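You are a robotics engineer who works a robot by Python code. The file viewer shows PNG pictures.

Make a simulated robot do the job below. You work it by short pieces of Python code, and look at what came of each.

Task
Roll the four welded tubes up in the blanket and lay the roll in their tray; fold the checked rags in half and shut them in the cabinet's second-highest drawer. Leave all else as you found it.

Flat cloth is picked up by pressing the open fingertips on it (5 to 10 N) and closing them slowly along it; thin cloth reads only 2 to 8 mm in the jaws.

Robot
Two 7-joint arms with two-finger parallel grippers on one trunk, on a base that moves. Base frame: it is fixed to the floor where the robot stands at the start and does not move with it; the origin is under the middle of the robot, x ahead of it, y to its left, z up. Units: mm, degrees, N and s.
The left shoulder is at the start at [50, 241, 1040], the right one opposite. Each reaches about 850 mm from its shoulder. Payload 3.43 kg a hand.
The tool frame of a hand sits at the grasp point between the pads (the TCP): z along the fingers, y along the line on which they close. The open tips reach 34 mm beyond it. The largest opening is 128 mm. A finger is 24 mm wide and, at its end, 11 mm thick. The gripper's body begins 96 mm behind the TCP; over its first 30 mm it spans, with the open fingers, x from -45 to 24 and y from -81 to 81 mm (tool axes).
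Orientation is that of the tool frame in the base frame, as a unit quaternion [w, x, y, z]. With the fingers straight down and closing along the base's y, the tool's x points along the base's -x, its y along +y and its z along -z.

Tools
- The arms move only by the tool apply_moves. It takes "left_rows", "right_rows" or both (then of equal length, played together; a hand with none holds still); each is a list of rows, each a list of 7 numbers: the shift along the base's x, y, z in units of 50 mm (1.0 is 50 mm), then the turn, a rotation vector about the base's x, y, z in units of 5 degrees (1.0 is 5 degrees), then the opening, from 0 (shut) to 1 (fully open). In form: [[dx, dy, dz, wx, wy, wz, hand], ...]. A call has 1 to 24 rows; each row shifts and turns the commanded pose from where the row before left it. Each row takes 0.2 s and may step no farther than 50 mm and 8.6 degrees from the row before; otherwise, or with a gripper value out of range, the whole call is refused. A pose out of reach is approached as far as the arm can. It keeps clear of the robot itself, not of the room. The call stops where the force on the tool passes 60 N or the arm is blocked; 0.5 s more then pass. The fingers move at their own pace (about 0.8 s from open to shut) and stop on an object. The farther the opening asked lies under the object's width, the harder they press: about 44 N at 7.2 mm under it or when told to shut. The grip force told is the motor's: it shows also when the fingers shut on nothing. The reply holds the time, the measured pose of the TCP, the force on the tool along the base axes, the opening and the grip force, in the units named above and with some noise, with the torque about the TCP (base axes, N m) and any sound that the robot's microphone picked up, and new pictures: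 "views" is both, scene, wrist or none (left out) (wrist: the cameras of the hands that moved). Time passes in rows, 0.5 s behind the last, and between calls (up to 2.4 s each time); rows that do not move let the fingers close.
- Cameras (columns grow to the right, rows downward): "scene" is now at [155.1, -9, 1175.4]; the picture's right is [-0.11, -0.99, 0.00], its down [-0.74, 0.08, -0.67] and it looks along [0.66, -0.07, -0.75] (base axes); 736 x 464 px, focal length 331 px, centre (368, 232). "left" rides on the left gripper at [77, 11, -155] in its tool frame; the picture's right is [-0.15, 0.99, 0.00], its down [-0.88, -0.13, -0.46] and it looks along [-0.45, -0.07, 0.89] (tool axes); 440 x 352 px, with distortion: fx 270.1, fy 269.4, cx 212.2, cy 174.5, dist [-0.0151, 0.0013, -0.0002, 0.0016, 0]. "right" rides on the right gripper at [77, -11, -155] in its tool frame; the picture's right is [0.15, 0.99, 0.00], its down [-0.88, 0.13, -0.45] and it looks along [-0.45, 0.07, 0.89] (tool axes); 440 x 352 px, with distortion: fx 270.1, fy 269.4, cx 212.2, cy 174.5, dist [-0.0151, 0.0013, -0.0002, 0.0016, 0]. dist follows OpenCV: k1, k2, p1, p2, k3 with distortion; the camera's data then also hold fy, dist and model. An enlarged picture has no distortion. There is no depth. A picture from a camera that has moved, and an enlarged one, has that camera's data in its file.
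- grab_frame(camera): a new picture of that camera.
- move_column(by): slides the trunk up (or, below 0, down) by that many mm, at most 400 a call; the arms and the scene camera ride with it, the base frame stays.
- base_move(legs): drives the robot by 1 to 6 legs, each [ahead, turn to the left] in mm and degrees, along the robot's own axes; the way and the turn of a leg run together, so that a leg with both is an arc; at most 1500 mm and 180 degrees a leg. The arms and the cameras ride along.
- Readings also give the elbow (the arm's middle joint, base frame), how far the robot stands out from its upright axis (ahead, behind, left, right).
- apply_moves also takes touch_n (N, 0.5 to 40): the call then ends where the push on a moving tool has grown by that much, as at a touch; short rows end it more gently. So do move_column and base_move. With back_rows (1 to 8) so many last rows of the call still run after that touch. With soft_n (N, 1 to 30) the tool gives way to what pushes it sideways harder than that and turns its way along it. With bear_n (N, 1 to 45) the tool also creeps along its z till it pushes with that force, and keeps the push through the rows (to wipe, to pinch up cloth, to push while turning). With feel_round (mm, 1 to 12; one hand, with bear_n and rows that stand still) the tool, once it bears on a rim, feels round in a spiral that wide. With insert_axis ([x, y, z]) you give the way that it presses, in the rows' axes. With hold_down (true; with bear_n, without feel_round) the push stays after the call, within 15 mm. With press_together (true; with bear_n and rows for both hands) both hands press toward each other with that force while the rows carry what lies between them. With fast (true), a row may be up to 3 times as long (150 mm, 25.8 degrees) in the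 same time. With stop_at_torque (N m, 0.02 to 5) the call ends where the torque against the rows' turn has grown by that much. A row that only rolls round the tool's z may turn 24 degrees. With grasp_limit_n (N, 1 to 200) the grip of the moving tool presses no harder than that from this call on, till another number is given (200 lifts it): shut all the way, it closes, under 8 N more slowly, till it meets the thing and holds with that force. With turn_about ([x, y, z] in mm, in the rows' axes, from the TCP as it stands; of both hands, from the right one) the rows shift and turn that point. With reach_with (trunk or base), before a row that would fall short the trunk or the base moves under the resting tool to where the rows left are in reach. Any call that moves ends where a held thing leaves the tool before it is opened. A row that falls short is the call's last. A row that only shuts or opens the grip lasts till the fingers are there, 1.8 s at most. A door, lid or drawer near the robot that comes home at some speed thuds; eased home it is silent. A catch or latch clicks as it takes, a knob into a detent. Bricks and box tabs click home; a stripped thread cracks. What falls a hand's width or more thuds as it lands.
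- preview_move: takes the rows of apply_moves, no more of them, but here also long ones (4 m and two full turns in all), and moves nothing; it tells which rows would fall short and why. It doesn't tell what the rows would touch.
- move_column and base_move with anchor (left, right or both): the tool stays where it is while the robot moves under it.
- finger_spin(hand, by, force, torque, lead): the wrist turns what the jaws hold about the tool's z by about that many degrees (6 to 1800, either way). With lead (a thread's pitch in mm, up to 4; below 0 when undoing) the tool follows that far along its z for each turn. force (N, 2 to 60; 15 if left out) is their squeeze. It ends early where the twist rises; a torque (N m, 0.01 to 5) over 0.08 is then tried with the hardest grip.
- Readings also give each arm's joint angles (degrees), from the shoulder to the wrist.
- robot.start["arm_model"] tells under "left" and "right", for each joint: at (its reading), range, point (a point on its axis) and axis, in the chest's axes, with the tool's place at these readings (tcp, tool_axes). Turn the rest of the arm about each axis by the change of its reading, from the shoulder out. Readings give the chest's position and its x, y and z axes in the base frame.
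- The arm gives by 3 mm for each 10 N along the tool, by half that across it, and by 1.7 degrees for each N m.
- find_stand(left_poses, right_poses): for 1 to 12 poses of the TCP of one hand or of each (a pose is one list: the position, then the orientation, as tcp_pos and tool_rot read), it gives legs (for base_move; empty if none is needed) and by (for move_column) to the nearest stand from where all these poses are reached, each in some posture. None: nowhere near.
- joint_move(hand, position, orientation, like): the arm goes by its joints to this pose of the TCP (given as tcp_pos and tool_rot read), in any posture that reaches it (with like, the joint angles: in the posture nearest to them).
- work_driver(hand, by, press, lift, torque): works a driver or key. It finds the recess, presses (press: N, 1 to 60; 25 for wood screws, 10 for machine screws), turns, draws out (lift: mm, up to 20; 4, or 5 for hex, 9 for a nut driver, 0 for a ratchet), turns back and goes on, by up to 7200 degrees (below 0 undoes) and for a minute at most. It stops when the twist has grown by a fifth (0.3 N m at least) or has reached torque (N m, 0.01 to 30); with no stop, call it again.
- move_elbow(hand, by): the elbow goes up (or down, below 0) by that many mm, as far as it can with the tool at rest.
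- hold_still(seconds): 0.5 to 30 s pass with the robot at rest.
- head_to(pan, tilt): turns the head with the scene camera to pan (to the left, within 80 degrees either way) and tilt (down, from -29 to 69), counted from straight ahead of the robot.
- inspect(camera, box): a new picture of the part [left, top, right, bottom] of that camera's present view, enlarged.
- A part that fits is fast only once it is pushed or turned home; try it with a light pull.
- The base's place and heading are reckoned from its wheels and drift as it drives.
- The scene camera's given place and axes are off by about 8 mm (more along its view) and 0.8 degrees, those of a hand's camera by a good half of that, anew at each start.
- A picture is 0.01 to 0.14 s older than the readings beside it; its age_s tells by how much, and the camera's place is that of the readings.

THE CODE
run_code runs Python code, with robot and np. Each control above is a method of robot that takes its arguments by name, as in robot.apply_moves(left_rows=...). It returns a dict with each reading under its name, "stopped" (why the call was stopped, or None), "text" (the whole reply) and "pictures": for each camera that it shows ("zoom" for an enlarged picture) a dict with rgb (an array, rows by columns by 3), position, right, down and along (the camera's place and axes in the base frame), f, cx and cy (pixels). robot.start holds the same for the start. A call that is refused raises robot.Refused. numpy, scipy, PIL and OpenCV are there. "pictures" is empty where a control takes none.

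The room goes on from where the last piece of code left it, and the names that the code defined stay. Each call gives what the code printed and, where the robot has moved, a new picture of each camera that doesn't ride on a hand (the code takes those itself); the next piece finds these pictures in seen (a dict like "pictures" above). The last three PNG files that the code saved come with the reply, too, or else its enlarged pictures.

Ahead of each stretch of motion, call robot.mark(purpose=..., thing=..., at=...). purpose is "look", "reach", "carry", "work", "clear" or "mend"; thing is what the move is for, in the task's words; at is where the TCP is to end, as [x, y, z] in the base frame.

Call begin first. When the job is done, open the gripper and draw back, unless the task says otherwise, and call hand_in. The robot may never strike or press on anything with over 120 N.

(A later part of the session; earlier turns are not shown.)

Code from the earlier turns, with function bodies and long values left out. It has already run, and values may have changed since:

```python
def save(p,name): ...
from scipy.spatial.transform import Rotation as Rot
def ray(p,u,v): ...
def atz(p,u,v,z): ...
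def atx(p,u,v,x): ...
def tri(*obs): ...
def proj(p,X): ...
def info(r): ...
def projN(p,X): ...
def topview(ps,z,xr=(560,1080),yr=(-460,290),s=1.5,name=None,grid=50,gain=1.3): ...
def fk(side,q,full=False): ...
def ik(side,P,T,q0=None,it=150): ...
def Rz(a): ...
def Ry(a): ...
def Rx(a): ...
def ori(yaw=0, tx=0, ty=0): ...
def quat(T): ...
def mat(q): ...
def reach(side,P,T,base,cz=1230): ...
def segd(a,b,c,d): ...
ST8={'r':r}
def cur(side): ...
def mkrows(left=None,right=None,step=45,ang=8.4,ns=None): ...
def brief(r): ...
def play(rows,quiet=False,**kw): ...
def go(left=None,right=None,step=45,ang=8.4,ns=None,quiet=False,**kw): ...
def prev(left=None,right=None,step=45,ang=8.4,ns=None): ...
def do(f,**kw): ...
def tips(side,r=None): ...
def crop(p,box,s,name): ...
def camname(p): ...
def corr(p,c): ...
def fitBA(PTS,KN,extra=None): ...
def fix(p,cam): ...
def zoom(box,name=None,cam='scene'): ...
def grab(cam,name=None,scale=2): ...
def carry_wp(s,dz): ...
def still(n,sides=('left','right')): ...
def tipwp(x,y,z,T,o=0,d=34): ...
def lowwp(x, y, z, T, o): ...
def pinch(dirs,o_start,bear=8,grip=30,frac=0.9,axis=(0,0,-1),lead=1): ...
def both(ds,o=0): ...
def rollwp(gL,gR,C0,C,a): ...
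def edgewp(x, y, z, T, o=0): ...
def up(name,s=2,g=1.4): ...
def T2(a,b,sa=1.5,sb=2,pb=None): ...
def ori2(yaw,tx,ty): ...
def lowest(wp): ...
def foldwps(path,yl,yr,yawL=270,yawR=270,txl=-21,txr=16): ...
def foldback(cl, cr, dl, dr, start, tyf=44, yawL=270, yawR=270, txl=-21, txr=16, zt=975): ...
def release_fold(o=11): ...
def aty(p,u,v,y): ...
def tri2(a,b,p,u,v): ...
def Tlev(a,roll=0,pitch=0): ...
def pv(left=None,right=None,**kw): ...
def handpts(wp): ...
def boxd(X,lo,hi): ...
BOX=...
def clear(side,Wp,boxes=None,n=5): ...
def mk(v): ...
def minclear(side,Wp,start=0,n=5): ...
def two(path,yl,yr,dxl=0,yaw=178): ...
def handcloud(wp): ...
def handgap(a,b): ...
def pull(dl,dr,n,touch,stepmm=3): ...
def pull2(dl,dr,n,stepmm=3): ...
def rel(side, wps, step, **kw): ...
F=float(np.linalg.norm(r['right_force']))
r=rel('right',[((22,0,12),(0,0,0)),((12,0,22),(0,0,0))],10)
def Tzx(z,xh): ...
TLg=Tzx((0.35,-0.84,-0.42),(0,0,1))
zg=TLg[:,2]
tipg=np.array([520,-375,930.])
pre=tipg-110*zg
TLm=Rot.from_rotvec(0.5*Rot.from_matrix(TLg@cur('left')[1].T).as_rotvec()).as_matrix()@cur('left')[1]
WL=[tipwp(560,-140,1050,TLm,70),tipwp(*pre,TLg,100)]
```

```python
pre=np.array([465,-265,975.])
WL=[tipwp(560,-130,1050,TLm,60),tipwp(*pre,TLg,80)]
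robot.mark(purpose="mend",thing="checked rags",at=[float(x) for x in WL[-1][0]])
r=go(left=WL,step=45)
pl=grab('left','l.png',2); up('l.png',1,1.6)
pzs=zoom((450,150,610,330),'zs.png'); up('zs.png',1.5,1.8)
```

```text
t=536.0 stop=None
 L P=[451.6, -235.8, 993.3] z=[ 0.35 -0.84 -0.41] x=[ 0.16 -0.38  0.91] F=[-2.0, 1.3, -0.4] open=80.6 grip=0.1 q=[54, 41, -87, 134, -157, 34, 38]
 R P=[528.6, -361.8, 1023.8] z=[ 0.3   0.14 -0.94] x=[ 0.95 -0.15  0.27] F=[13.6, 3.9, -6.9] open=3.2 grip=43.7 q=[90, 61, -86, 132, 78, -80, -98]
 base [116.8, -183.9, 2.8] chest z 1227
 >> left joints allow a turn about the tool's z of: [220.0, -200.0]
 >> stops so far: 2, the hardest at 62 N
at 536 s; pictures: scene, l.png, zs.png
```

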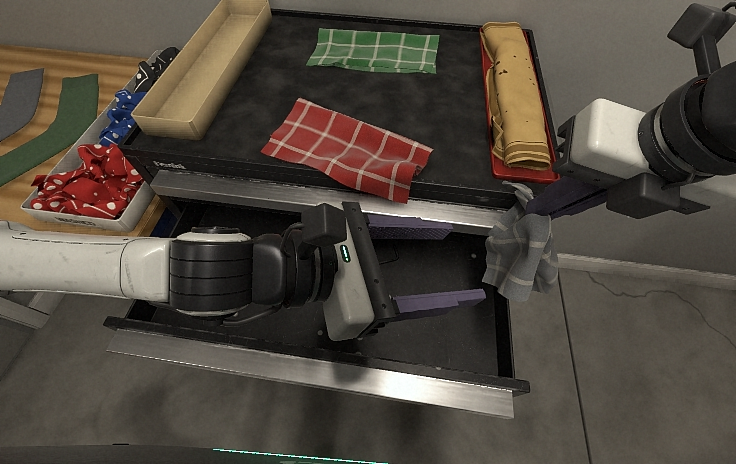

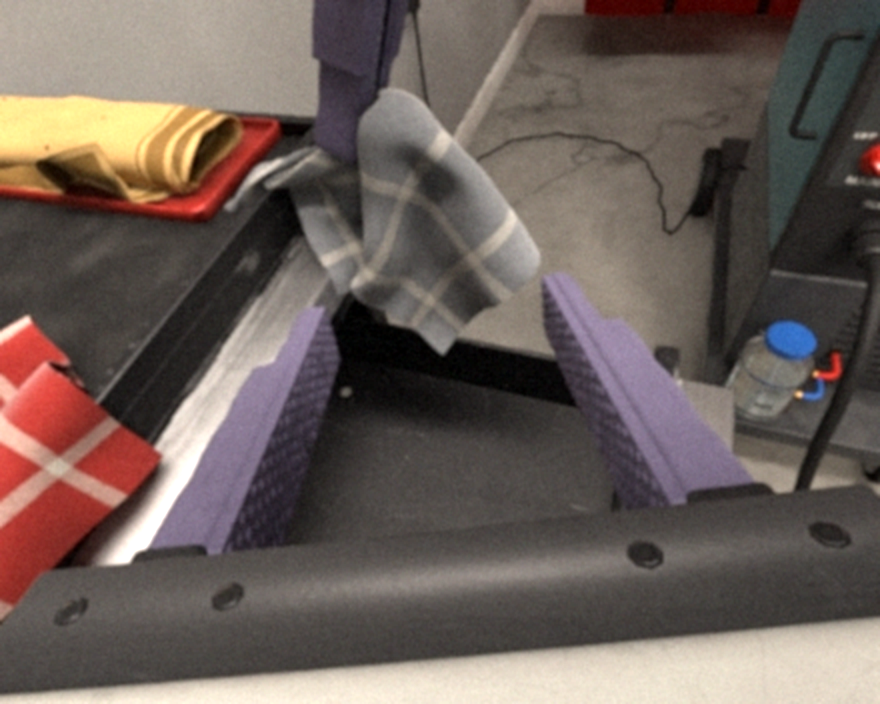

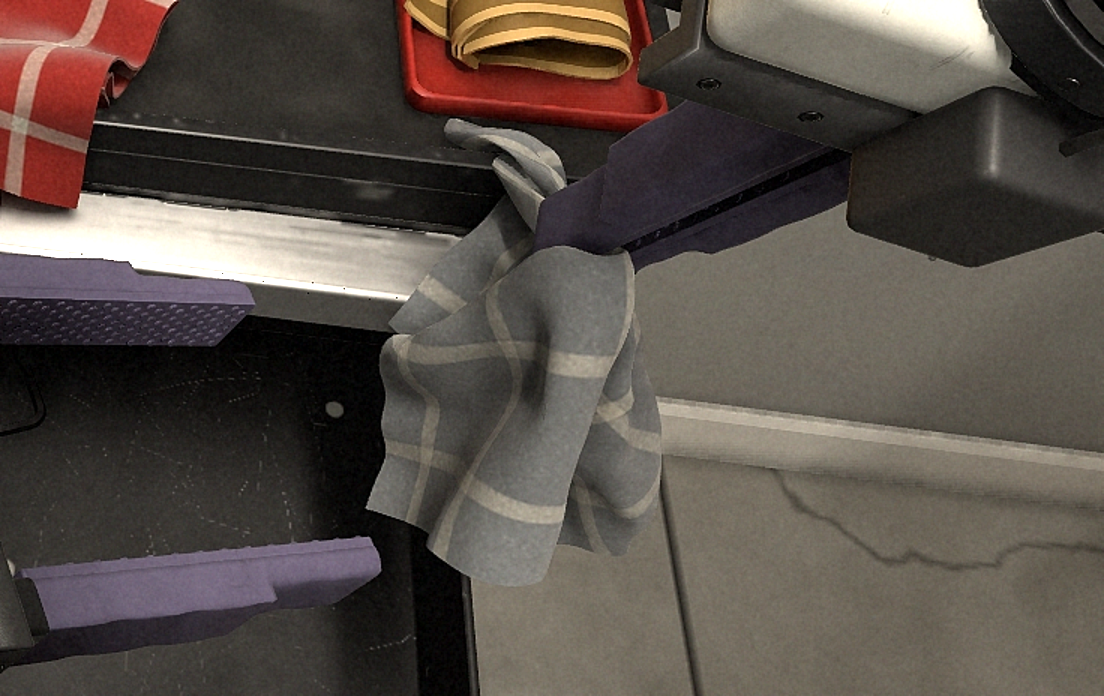

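```python
print('corner',tri((pl,443/2,352/2),(pzs,367/1.5,508/1.5)))
print('fold bottom',tri((pl,536/2,268/2),(pzs,500/1.5,582/1.5)))
print('stripe on fold',tri((pl,513/2,217/2),(pzs,535/1.5,515/1.5)))
print('stripe on fold up',tri((pl,443/2,140/2),(pzs,578/1.5,365/1.5)))
print('left bulge',tri((pl,357/2,287/2),(pzs,395/1.5,342/1.5)))
print('top',tri((pl,392/2,92/2),(pzs,600/1.5,255/1.5)))
pzl=zoom((100,50,200,130),'zl.png',cam='left'); up('zl.png',2,1.8)
```

```text
corner (array([ 491.546, -322.248,  874.198]), [0.9, 0.9])
fold bottom (array([ 441.742, -344.884,  933.052]), [0.0, 0.0])
stripe on fold (array([ 453.207, -345.312,  963.926]), [0.6, 0.6])
stripe on fold up (array([ 485.063, -346.042, 1002.668]), [0.1, 0.1])
left bulge (array([ 535.91 , -319.582,  925.326]), [0.2, 0.2])
top (array([ 507.234, -345.665, 1025.226]), [2.1, 2.1])
at 536 s; pictures: zl.png
```

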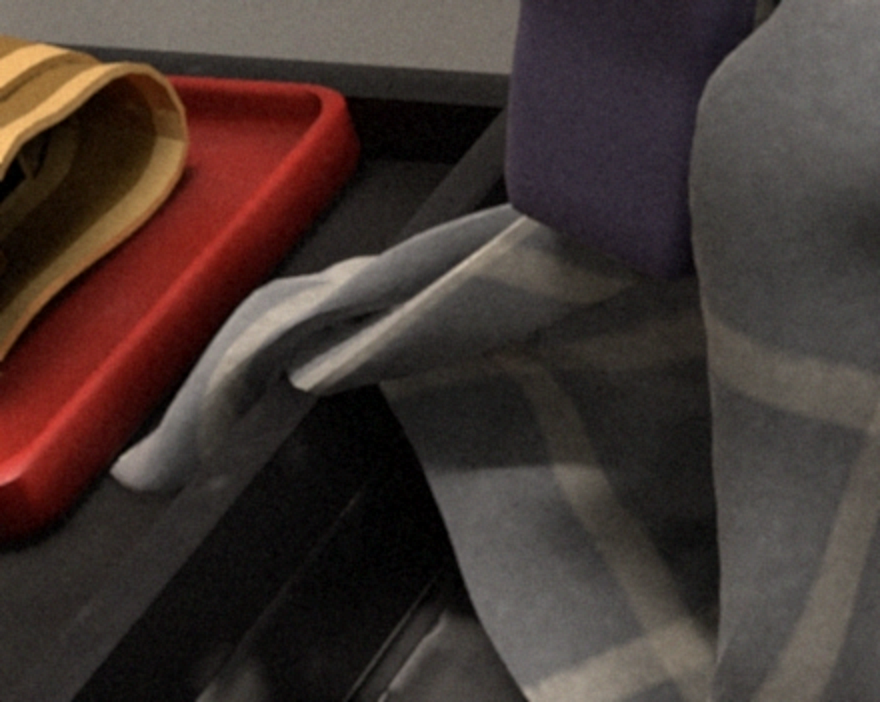

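```python
tipg=np.array([490,-372,945.])
WL=[tipwp(468,-300,972,TLg,100),tipwp(*tipg,TLg,100)]
clear('left',WL); print([handgap(w,cur('right')) for w in WL]); print(pv(left=WL))
robot.mark(purpose="mend",thing="checked rags",at=[float(x) for x in WL[-1][0]])
r=go(left=WL,step=25,quiet=True)
r=play({'left':[[0,0,0,0,0,0,0]]})
pl=grab('left','l.png',2); up('l.png',1,1.6)
```

```text
[ 468. -300.  972.] {'h1': (43, 83)}
[ 490. -372.  945.] {'cab': (40, 76), 'h1': (9, 49)}
[50, 23]
every row is in reach
t=540.6 stop=None
 L P=[478.8, -343.5, 958.8] z=[ 0.35 -0.84 -0.42] x=[ 0.16 -0.39  0.91] F=[0.3, 3.0, 3.7] open=4.2 grip=33.5 q=[46, 18, -82, 115, -159, 39, 31]
 R P=[528.4, -361.9, 1023.4] z=[ 0.29  0.14 -0.95] x=[ 0.95 -0.15  0.27] F=[13.3, 3.4, -8.0] open=3.2 grip=44.2 q=[90, 61, -86, 132, 78, -80, -98]
 base [116.8, -183.9, 2.8] chest z 1227
 >> left joints allow a turn about the tool's z of: [210.0, -110.0]
 >> stops so far: 2, the hardest at 62 N
at 541 s; pictures: scene, l.png
```

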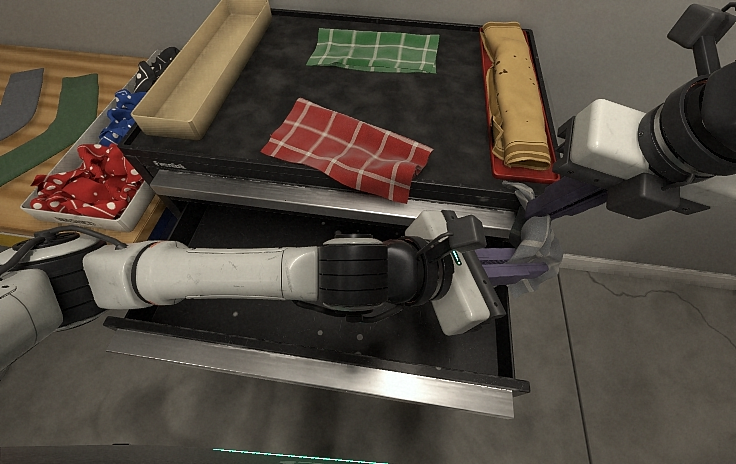

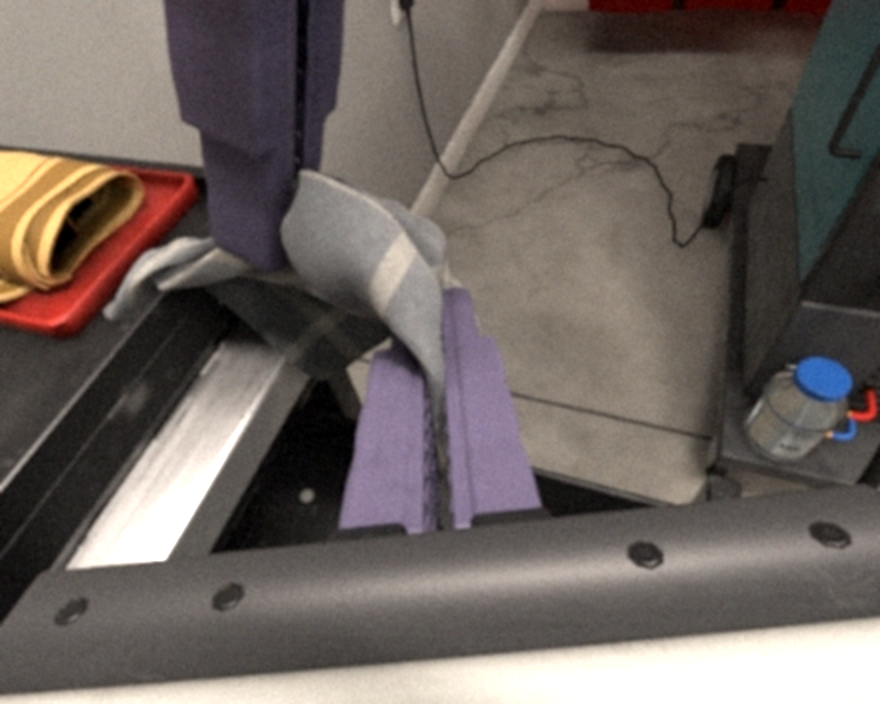

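```python
P,T,o=cur('left')
print(handgap((P+[-25,0,45],T,4),cur('right')),handgap((P+[-60,0,62],T,4),cur('right')), pv(left=[(P+[-25,0,45],T,0),(P+[-85,0,75],T,0)]))
robot.mark(purpose="mend",thing="checked rags",at=[float(x) for x in P+[-60,0,62]])
r=rel('left',[((-20,0,42),(0,0,0)),((-45,0,22),(0,0,0))],5,touch_n=20)
print(r['right_force'])
pl=grab('left','l.png',2); up('l.png',1,1.6)
```

```text
30 47 every row is in reach
stopped in row 17 (left hand): the force on the tool changed by as much as was asked; the commanded pose now lies on the row's line, as far along as the tool got | left [ 465.6 -368.2  989.2] F [6.4, 0.5, -1.2] 6.5 open 4.4 34.5
[8.4, 3.4, -6.7]
at 546 s; pictures: scene, l.png
```

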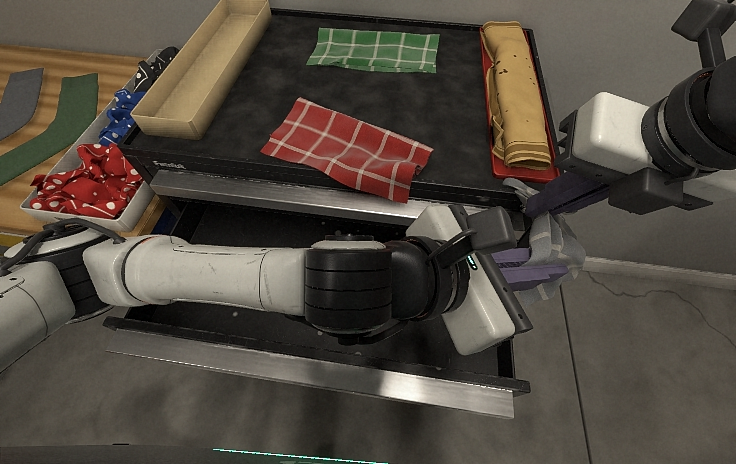

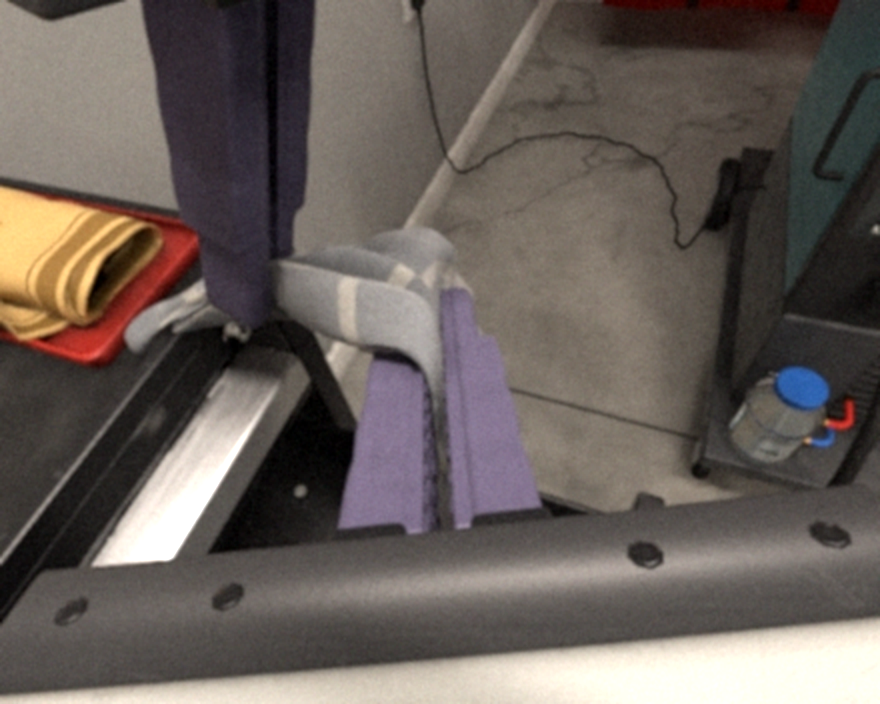

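```python
P,T,o=cur('left')
print(handgap((P+[6,0,36],T,4),cur('right')))
def both(dl,dr,stepmm=4):
    dl=np.array(dl,float);dr=np.array(dr,float)
    n=max(1,int(np.ceil(max(np.linalg.norm(dl),np.linalg.norm(dr))/stepmm)))
    rows={'left':[[*(float(x) for x in dl/n/50),0,0,0,0]]*n,'right':[[*(float(x) for x in dr/n/50),0,0,0,0]]*n}
    r=play(rows,True)
    print(r['stopped'])
    for s in ('left','right'):
        P,T,o=cur(s); print(' ',s,np.round(P+34*T[:,2],1),'F',r[s+'_force'],round(float(np.linalg.norm(r[s+'_force'])),1),'open',o,r[s+'_grasp_force'])
    S=np.array(r['left_force'])+r['right_force']; print('  sum',np.round(S,1),round(float(np.linalg.norm(S)),1))
    return r
u=np.array([-0.88,0,0.47])
r=both(np.array([8,0,30])+22*u,16*u,6)
```

```text
18
None
  left [ 467.4 -365.2 1017.3] F [20.7, -0.7, -18.8] 28.0 open 4.6 34.8
  right [ 538.5 -354.2 1002.2] F [27.0, 9.9, -12.7] 31.4 open 3.1 44.0
  sum [ 47.7   9.2 -31.5] 57.9
at 548 s; pictures: scene
```

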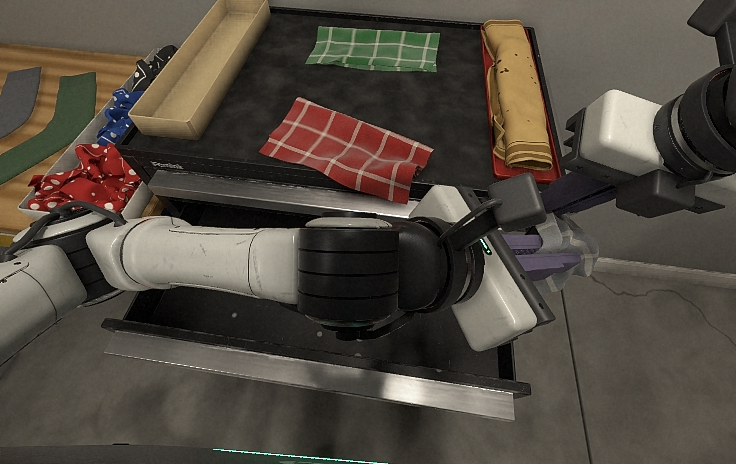

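```python
u=np.array([-0.96,0,0.28])
r=both(22*u,17*u,4)
```

```text
None
  left [ 459.2 -363.5 1017.3] F [36.1, -1.7, -23.4] 43.1 open 4.9 35.8
  right [ 535.1 -353.7 1003. ] F [47.7, 11.3, -22.3] 53.9 open 3.1 43.8
  sum [ 83.8   9.6 -45.7] 95.9
at 549 s; pictures: scene
```

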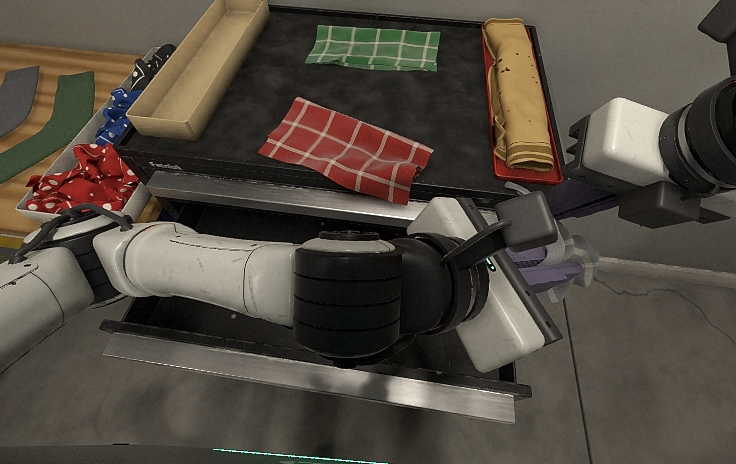

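```python
r=both(12*u,2*u,3)
if r['stopped'] is None and np.linalg.norm(r['left_force'])>20:
    r=both((2,26,0),(2,16,0),6)
    if r['stopped'] is None: r=both((0,-46,0),(0,-28,0),6)
pl=grab('left','l.png',2); up('l.png',1,1.6)
pzr=zoom((130,0,290,160),'zr.png',cam='right'); up('zr.png',2,1.8)
```

```text
stopped in row 4 (left hand): the arm was blocked; the commanded pose is now the measured one
  left [ 460.8 -359.5 1012.7] F [18.1, -1.4, -8.0] 19.8 open 4.4 34.8
  right [ 539.1 -353.7 1004.4] F [25.1, 7.4, -18.5] 32.0 open 3.1 43.6
  sum [ 43.2   6.  -26.5] 51.0
at 552 s; pictures: scene, l.png, zr.png
```

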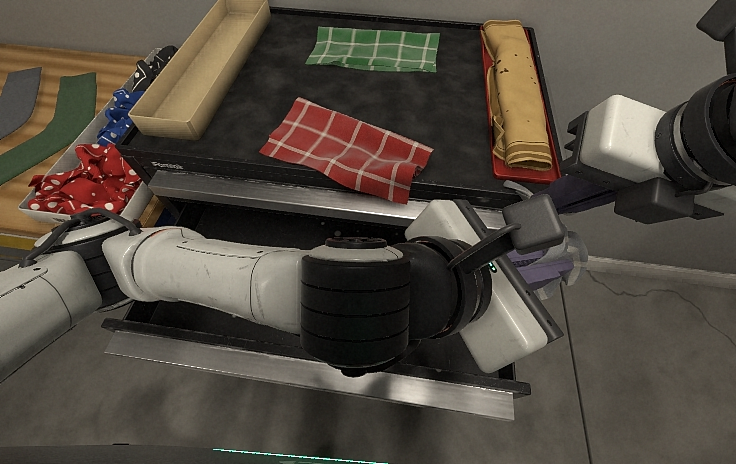

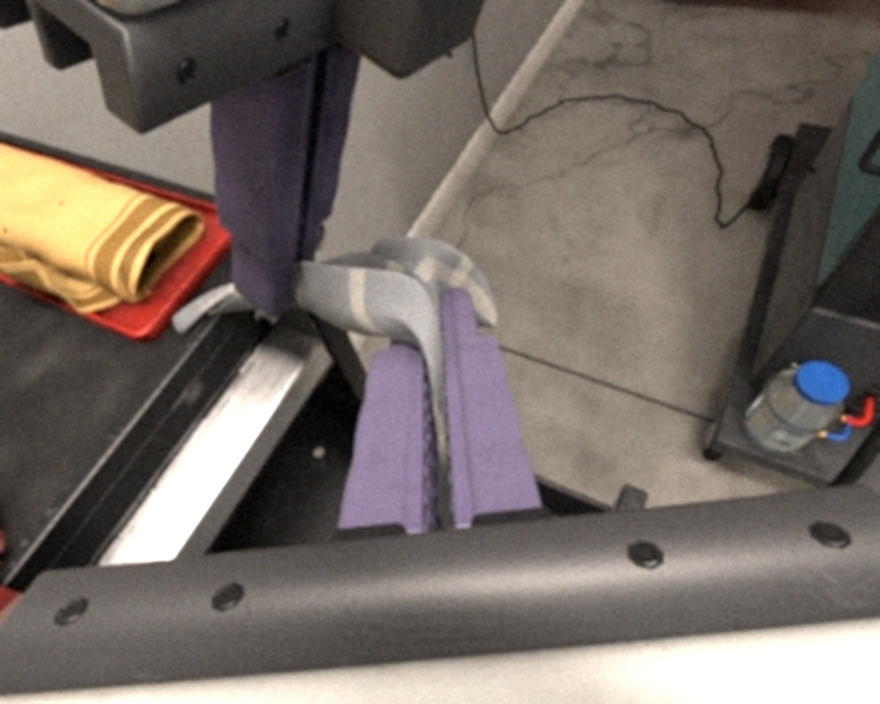

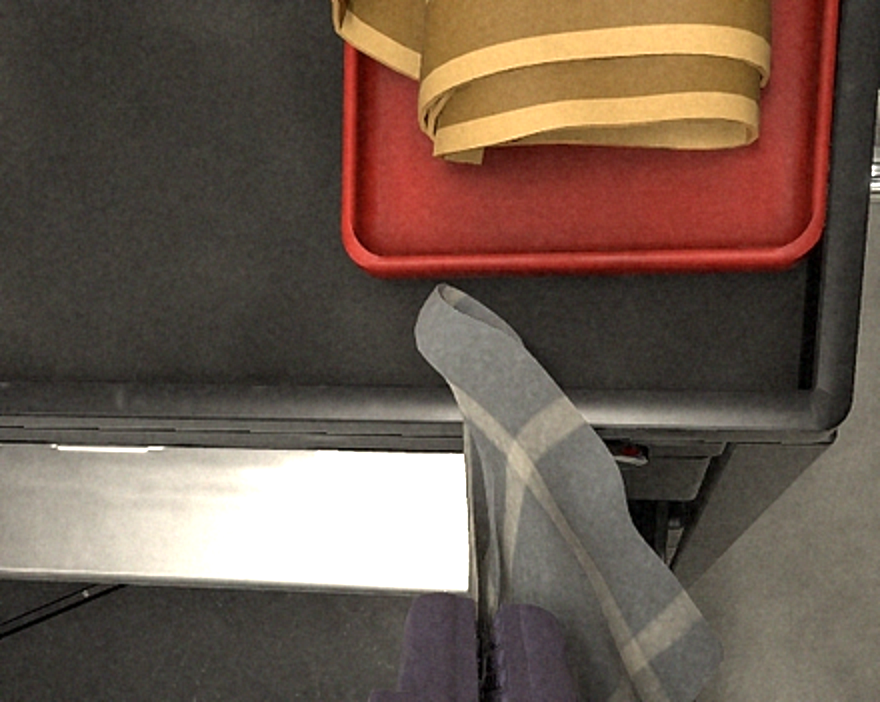

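```python
P,T,o=cur('left')
print(pv(left=[(P+[-10,0,-45],T,0),(P+[-10,0,-85],T,0),(P+[-30,0,-135],T,0)]))
robot.mark(purpose="mend",thing="checked rags",at=[517.0,-358.0,960.0])
r=both((-10,0,-45),(-10,0,-35),10)
if r['stopped'] is None: r=both((0,0,-40),(-1,0,-30),10)
pzs=zoom((470,160,580,250),'zs.png'); up('zs.png',1.5,1.8)
pl=grab('left','l.png',2); up('l.png',1,1.6)
```

```text
left hand would fall short: row 2, 3, 4, 5 (row 2: joint 5 at its end (1 is at the shoulder); short by 21.0 mm and 0.0 degrees; another posture of the arm reaches the last pose; with reach_with the robot looks for a place from which the rows are in reach)
None
  left [ 454.3 -358.   994.7] F [16.7, 0.2, -5.9] 17.7 open 4.4 34.7
  right [ 533.7 -353.3  991.5] F [23.1, 8.1, -4.7] 24.9 open 3.1 44.1
  sum [ 39.8   8.3 -10.6] 42.0
None
  left [ 453.8 -358.   990.5] F [16.0, 1.4, -5.6] 17.0 open 4.4 34.5
  right [ 532.7 -353.3  987.2] F [21.1, 6.1, -0.6] 22.0 open 3.1 44.0
  sum [37.1  7.5 -6.2] 38.4
at 553 s; pictures: scene, zs.png, l.png
```

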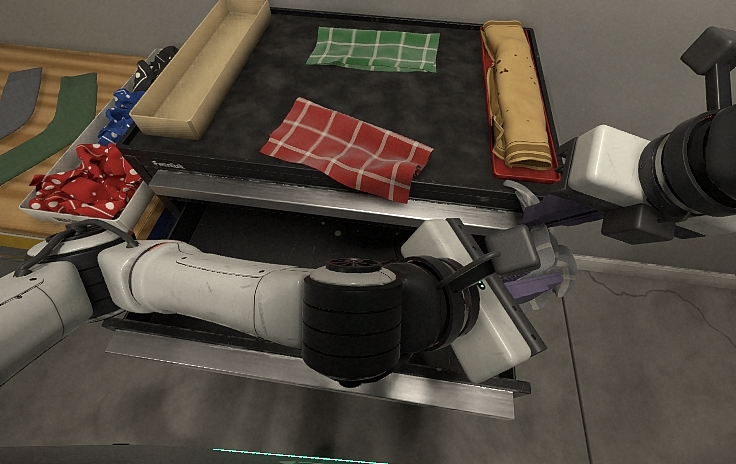

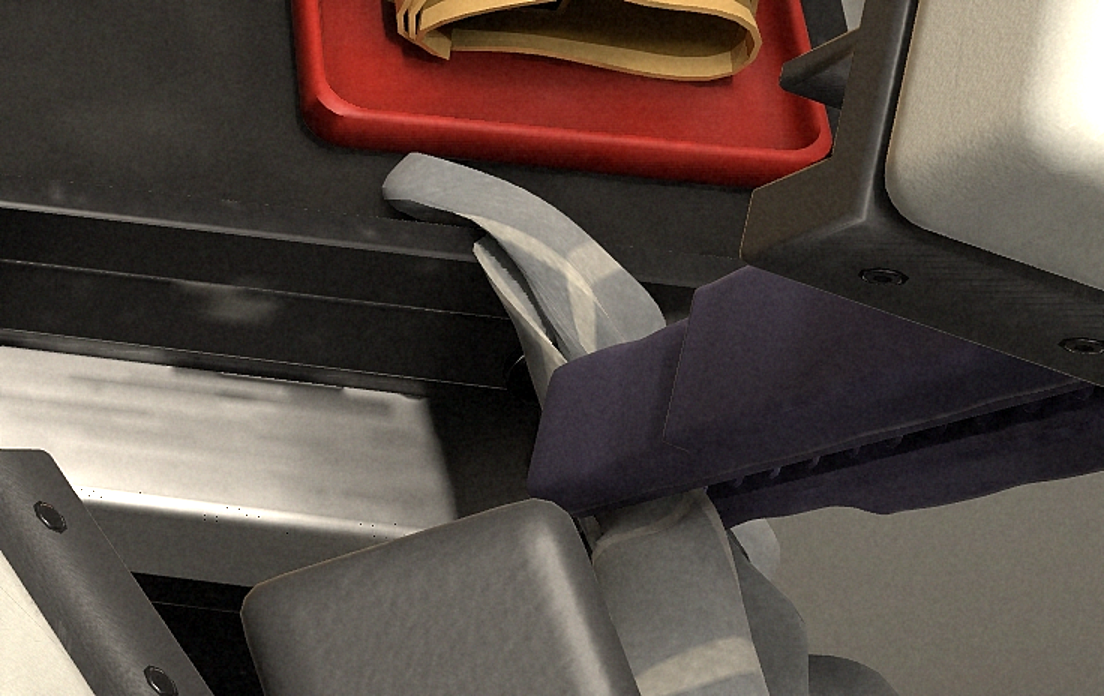

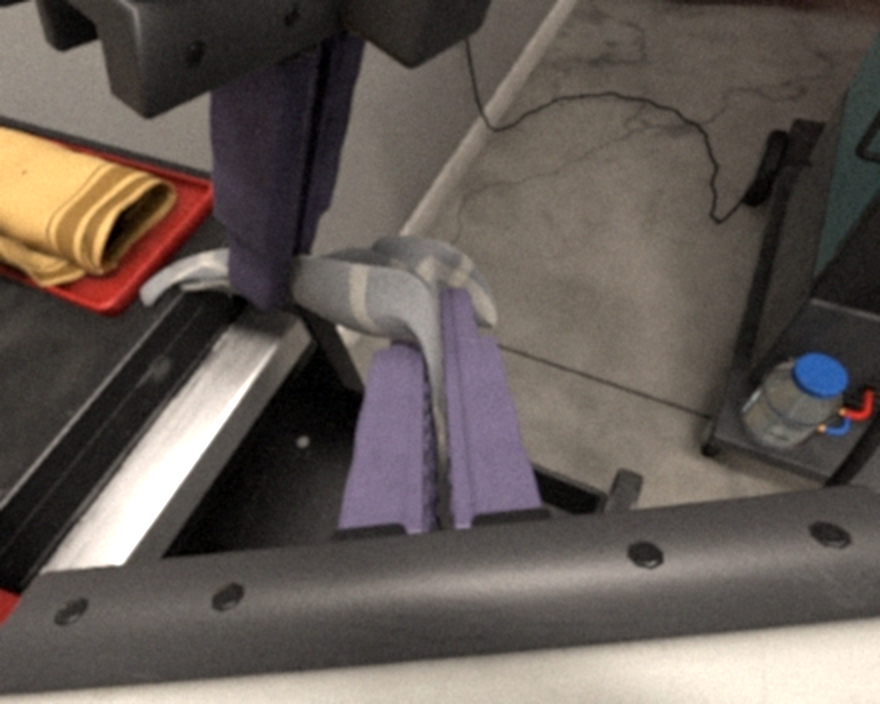

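```python
r=ST8['r']; print(r['left_joint angles'],r['left_elbow'],r['right_joint angles'])
print([ (j['range']) for j in robot.start['arm_model']['left']['joints']] if 'joints' in robot.start['arm_model']['left'] else robot.start['arm_model']['left'])
PL,TL,_=cur('left'); PR,TR,_=cur('right')
tipL=PL+20*TL[:,2]
def rotd(rv): return Rot.from_rotvec(np.radians(rv)).as_matrix()
for rv in [(0,0,0),(10,0,0),(20,0,0),(30,0,0),(0,-20,0),(0,20,0),(15,-20,0),(15,20,0),(0,0,-20),(0,0,15),(15,0,-20)]:
    T=rotd(rv)@TL
    wp1=(tipL+[0,0,-30]-20*T[:,2],T,0); wp2=(tipL+[-5,0,-85]-20*T[:,2],T,0); wp3=(tipL+[-35,0,-105]-20*T[:,2],T,0)
    print(rv,np.round(T[:,2],2),handgap(wp2,(PR+[0,0,-55],TR,3)),pv(left=[wp1,wp2,wp3])[:110])
```

```text
[48.1, 13.0, -81.0, 128.8, -164.3, 66.8, 42.3] [377.0, 122.0, 1024.0] [88.3, 64.3, -86.1, 139.1, 70.5, -78.4, -92.0]
{'at': [115.55, 34.71, -104.86, 93.63, -69.11, 89.06, -123.97], 'range': [[-66.0, 170.0], [-23.0, 147.0], [-147.0, 147.0], [2.0, 144.0], [-164.0, 164.0], [-115.0, 115.0], [-172.0, 172.0]], 'point': [[50.0, 176.8, 0.0], [50.0, 241.2, 0.0], [119.0, 294.1, 33.0], [292.1, 401.8, 110.0], [361.3, 332.5, 115.5], [475.3, 163.4, 112.1], [475.2, 163.4, 57.1]], 'axis': [[0.0, -1.0, 0.0], [-0.4313, 0.0, 0.9022], [-0.7417, -0.5694, -0.3545], [0.285, 0.2109, -0.935], [-0.559, 0.829, 0.0166], [0.8291, 0.5591, -0.0025], [0.0023, 0.0012, 1.0]], 'slides': [False, False, False, False, False, False, False], 'tcp': [474.8, 163.1, -123.9], 'tool_axes': [[-1.0, -0.0005, 0.0023], [-0.0005, 1.0, -0.0012], [-0.0023, -0.0012, -1.0]]}
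(0, 0, 0) [ 0.43 -0.75 -0.51] 28 left hand would fall short: row 1, 2, 3, 4 (row 1: joint 5 at its end (1 is at the shoulder); short by 27.0 mm
(10, 0, 0) [ 0.43 -0.65 -0.63] 4 left hand would fall short: row 4, 5 (row 4: joint 5 at its end (1 is at the shoulder); short by 13.0 mm and 0
(20, 0, 0) [ 0.43 -0.53 -0.73] 3 every row is in reach
(30, 0, 0) [ 0.43 -0.39 -0.81] 1 every row is in reach
(0, -20, 0) [ 0.58 -0.75 -0.33] 51 left hand would fall short: row 1, 2, 3, 4, 5, 6 (row 1: joint 5 at its end (1 is at the shoulder); short by 1
(0, 20, 0) [ 0.23 -0.75 -0.62] 5 every row is in reach
(15, -20, 0) [ 0.61 -0.61 -0.5 ] 34 left hand would fall short: row 1, 2, 3, 4, 5, 6 (row 1: joint 5 at its end (1 is at the shoulder); short by 1
(15, 20, 0) [ 0.2  -0.57 -0.79] 2 every row is in reach
(0, 0, -20) [ 0.15 -0.85 -0.51] 24 every row is in reach
(0, 0, 15) [ 0.61 -0.61 -0.51] 30 left hand would fall short: row 1, 2, 3, 4, 5 (row 1: joint 5 at its end (1 is at the shoulder); short by 15.0
(15, 0, -20) [ 0.18 -0.69 -0.7 ] 3 every row is in reach
at 553 s; pictures: scene
```

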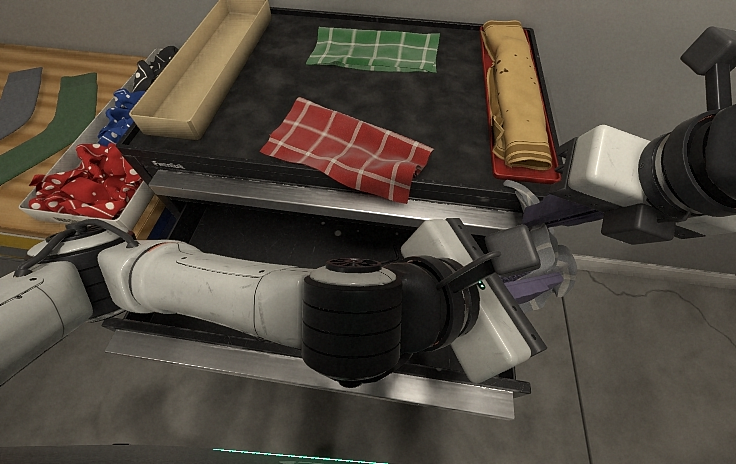

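```python
def both(dl,dr,stepmm=4,rl=(0,0,0),rr=(0,0,0),**kw):
    dl=np.array(dl,float);dr=np.array(dr,float);rl=np.array(rl,float);rr=np.array(rr,float)
    n=max(1,int(np.ceil(max(np.linalg.norm(dl),np.linalg.norm(dr))/stepmm)),int(np.ceil(max(np.linalg.norm(rl),np.linalg.norm(rr))/6)))
    rows={'left':[[*(float(x) for x in dl/n/50),*(float(x) for x in rl/n/5),0]]*n,'right':[[*(float(x) for x in dr/n/50),*(float(x) for x in rr/n/5),0]]*n}
    t=robot.preview_move(left_rows=rows['left'],right_rows=rows['right'])['text']
    if 'every row is in reach' not in t:
        print('PREVIEW',t); return {'stopped':'preview'}
    r=play(rows,True,**kw)
    print(r['stopped'])
    for s in ('left','right'):
        P,T,o=cur(s); print(' ',s,np.round(P+34*T[:,2],1),'F',r[s+'_force'],round(float(np.linalg.norm(r[s+'_force'])),1),'open',o,r[s+'_grasp_force'])
    S=np.array(r['left_force'])+r['right_force']; print('  sum',np.round(S,1),round(float(np.linalg.norm(S)),1),'gap',handgap(cur('left'),cur('right')))
    return r
r=both((3,2,-45),(-3,0,-25),9,rl=(0,0,-24))
if r['stopped'] is None: r=both((0,0,-38),(-2,0,-24),9)
pzs=zoom((470,160,580,250),'zs.png'); up('zs.png',1.5,1.8)
pl=grab('left','l.png',2); up('l.png',1,1.6)
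```

```text
None
  left [ 449.3 -357.9  950.2] F [18.6, 3.9, 1.2] 19.0 open 4.8 35.5
  right [ 531.2 -353.9  967.2] F [21.3, 1.8, 9.1] 23.2 open 3.1 43.8
  sum [39.9  5.7 10.3] 41.6 gap 27
None
  left [ 452.1 -357.1  916.8] F [23.7, 4.4, 7.9] 25.4 open 4.9 36.3
  right [ 532.3 -353.   948.8] F [24.6, 3.0, 16.7] 29.9 open 3.1 44.4
  sum [48.3  7.4 24.6] 54.7 gap 27
at 557 s; pictures: scene, zs.png, l.png
```

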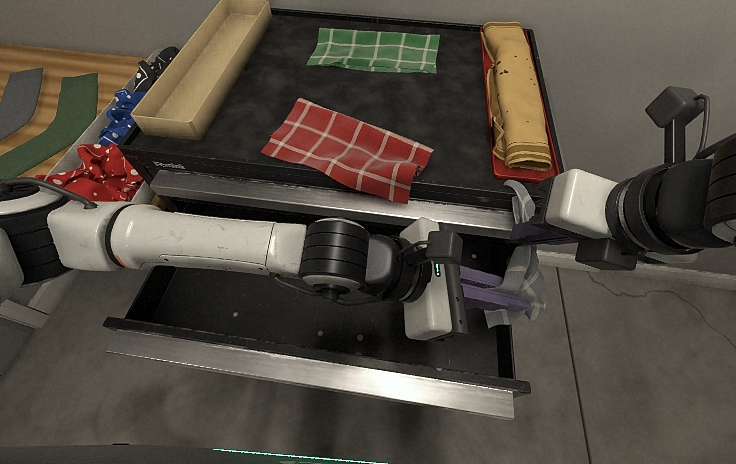

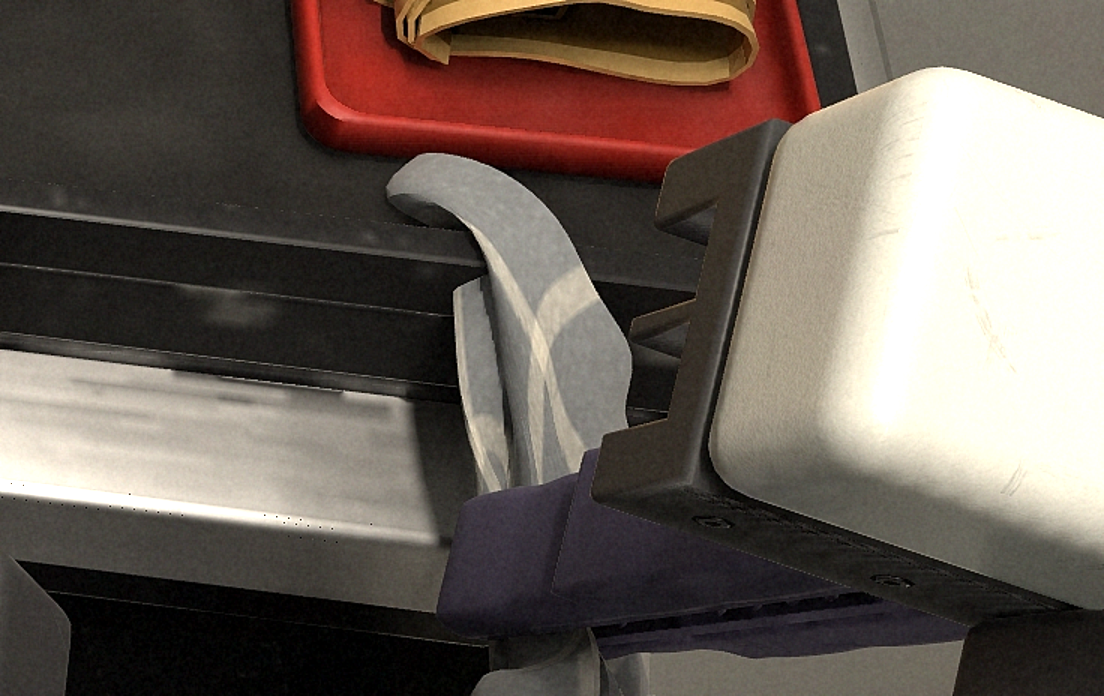

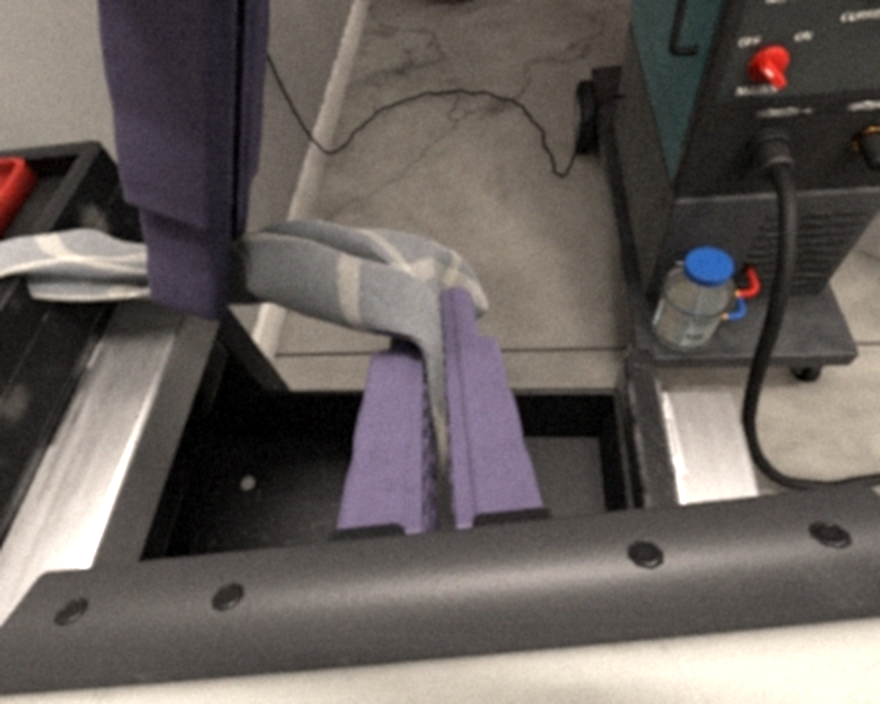

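```python
u=np.array([-0.70,0,-0.71])
r=both(22*u,17*u,4)
if r['stopped'] is None:
    FL=np.linalg.norm(r['left_force']); FR=np.linalg.norm(r['right_force'])
    if FL+FR>45:
        u=np.array([-0.88,0,-0.47])
        r=both(np.clip((51-FL)/0.9,0,18)*u,np.clip((54-FR)/1.4,0,14)*u,3)
pzs=zoom((470,160,580,250),'zs.png'); up('zs.png',1.5,1.8)
pl=grab('left','l.png',2); up('l.png',1,1.6)
```

```text
None
  left [ 449.  -355.3  904.4] F [39.7, 3.6, 11.8] 41.6 open 5.6 39.7
  right [ 530.6 -351.8  942. ] F [36.0, 3.1, 24.6] 43.7 open 3.1 43.5
  sum [75.7  6.7 36.4] 84.3 gap 28
None
  left [ 445.1 -354.   900.6] F [47.1, 3.4, 14.4] 49.4 open 5.4 38.9
  right [ 528.2 -350.7  940. ] F [41.1, 3.9, 28.2] 50.0 open 3.1 43.7
  sum [88.2  7.3 42.6] 98.2 gap 29
at 560 s; pictures: scene, zs.png, l.png
```

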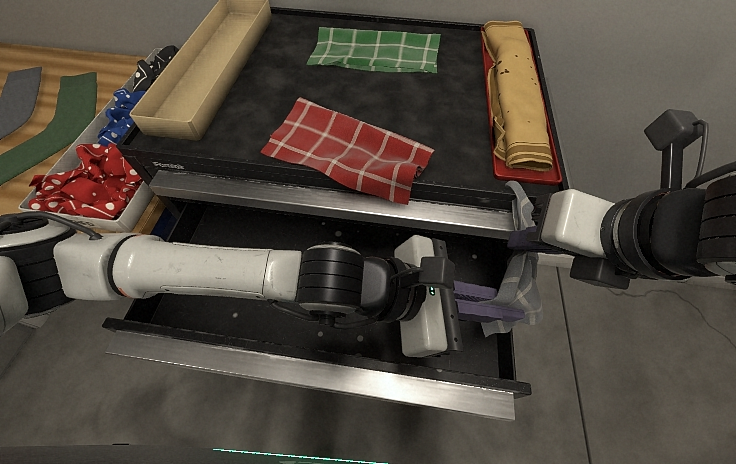

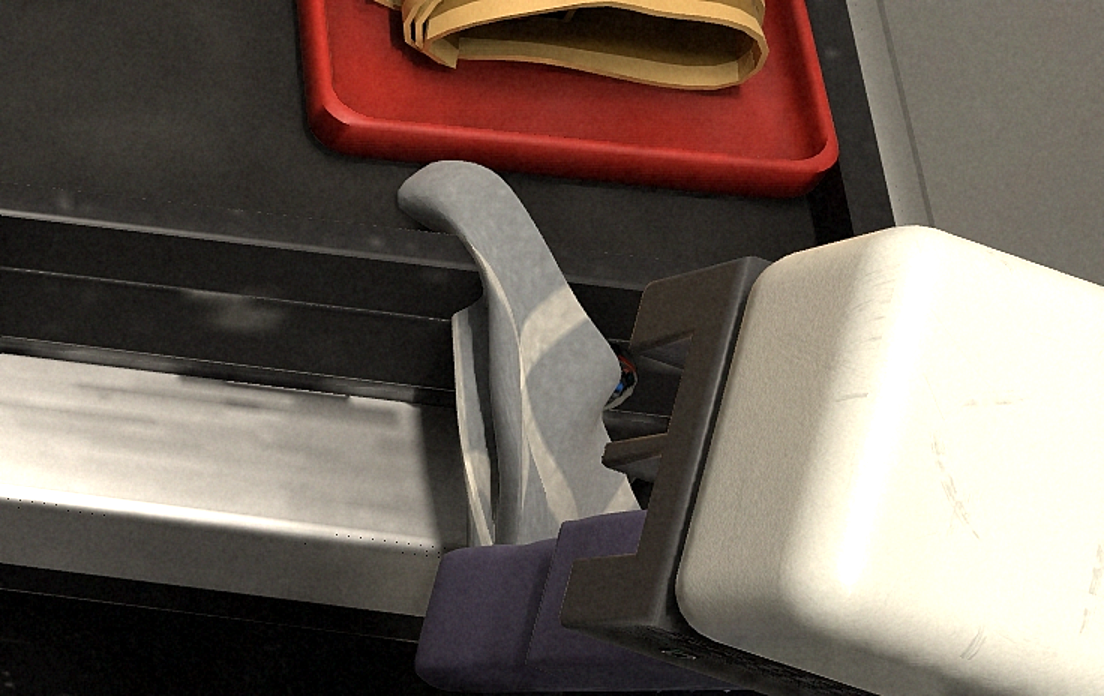

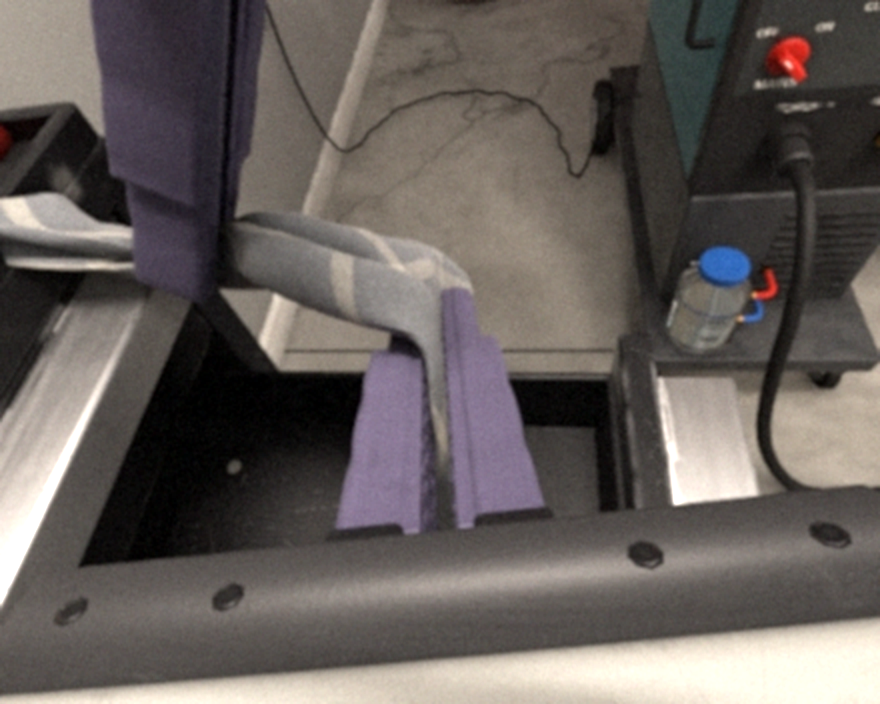

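```python
u=np.array([-0.75,0,-0.66])
r=both(6*u,6*u,3)
if r['stopped'] is None and np.linalg.norm(r['right_force'])>30:
    r=both((6,36,0),(3,20,0),6)
if r['stopped'] is None and np.linalg.norm(r['right_force'])>30:
    r=both((0,-66,0),(0,-36,0),6)
pzs=zoom((470,160,580,250),'zs.png'); up('zs.png',1.5,1.8)
pl=grab('left','l.png',2); up('l.png',1,1.6)
```

```text
None
  left [ 444.2 -353.3  898.4] F [51.9, 3.8, 18.0] 55.1 open 6.0 40.5
  right [ 527.7 -350.3  938.8] F [45.4, 5.6, 31.7] 55.7 open 3.1 43.7
  sum [97.3  9.4 49.7] 109.7 gap 30
None
  left [ 445.2 -324.9  898.1] F [48.8, -8.8, 14.1] 51.6 open 5.6 38.8
  right [ 527.4 -337.2  937. ] F [41.3, -2.8, 31.4] 52.0 open 3.1 44.1
  sum [ 90.1 -11.6  45.5] 101.6 gap 42
None
  left [ 449.2 -377.7  897.2] F [46.4, 18.9, 14.8] 52.2 open 5.8 39.2
  right [ 527.2 -360.   938.1] F [45.2, 16.7, 27.5] 55.5 open 3.6 44.0
  sum [91.6 35.6 42.3] 107.0 gap 17
at 566 s; pictures: scene, zs.png, l.png
```

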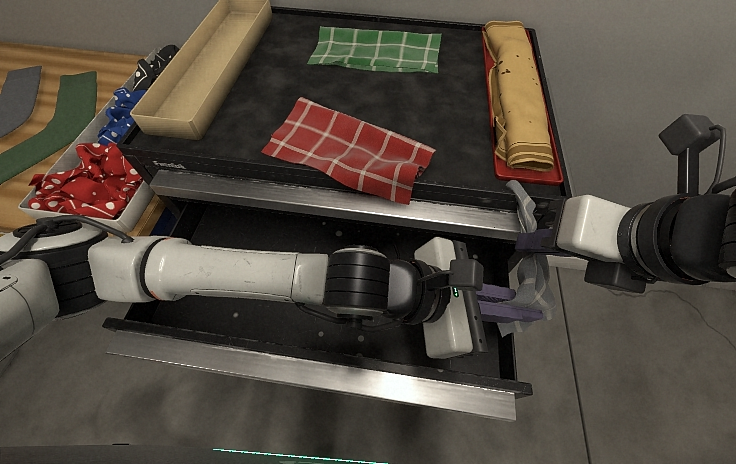

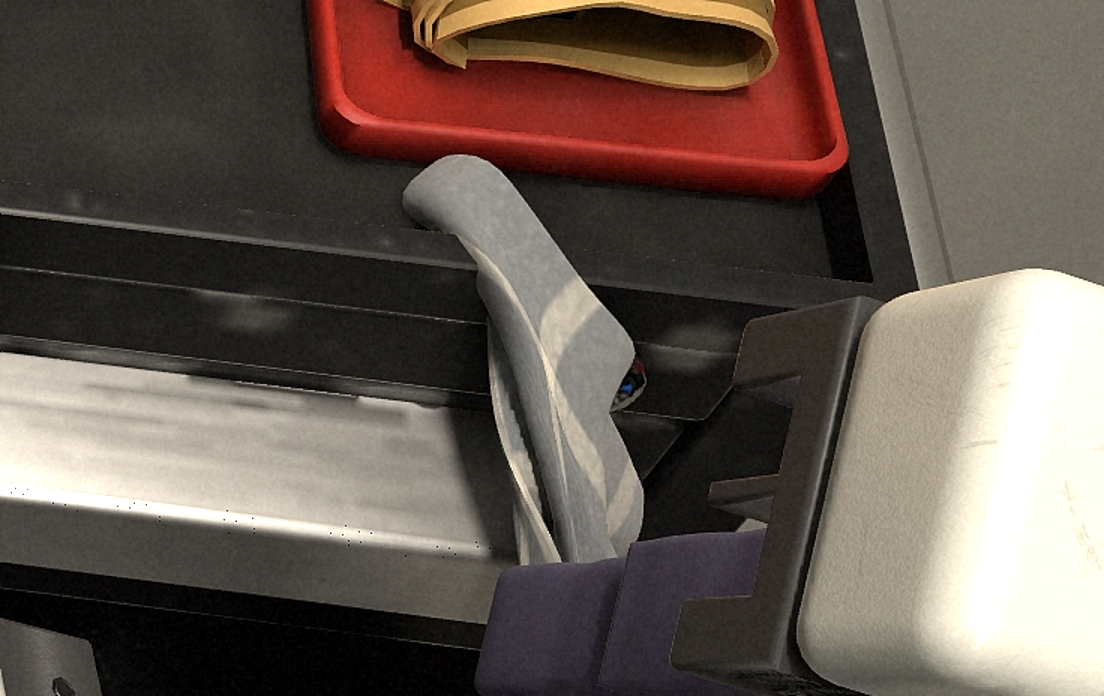

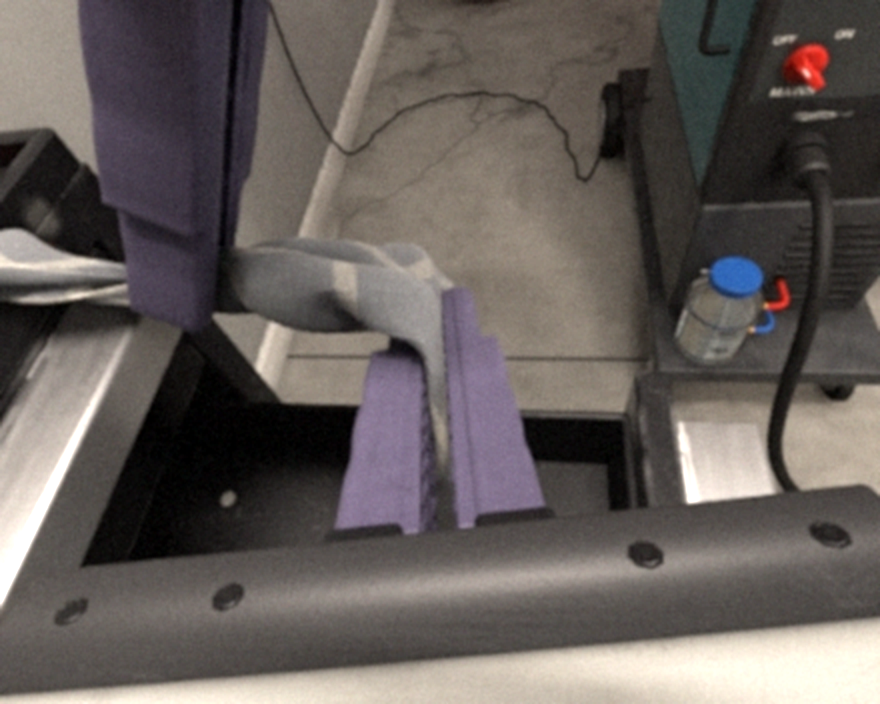

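```python
robot.mark(purpose="mend",thing="checked rags",at=[527.0,-358.0,1036.0])
r=both((14,26,140),(10,10,92),12)
```

```text
None
  left [ 453.1 -360.1 1014. ] F [31.9, 0.6, -22.0] 38.8 open 4.8 35.5
  right [ 530.5 -358.  1001.7] F [45.5, 12.1, -23.1] 52.4 open 3.1 43.7
  sum [ 77.4  12.7 -45.1] 90.5 gap 29
at 569 s; pictures: scene
```

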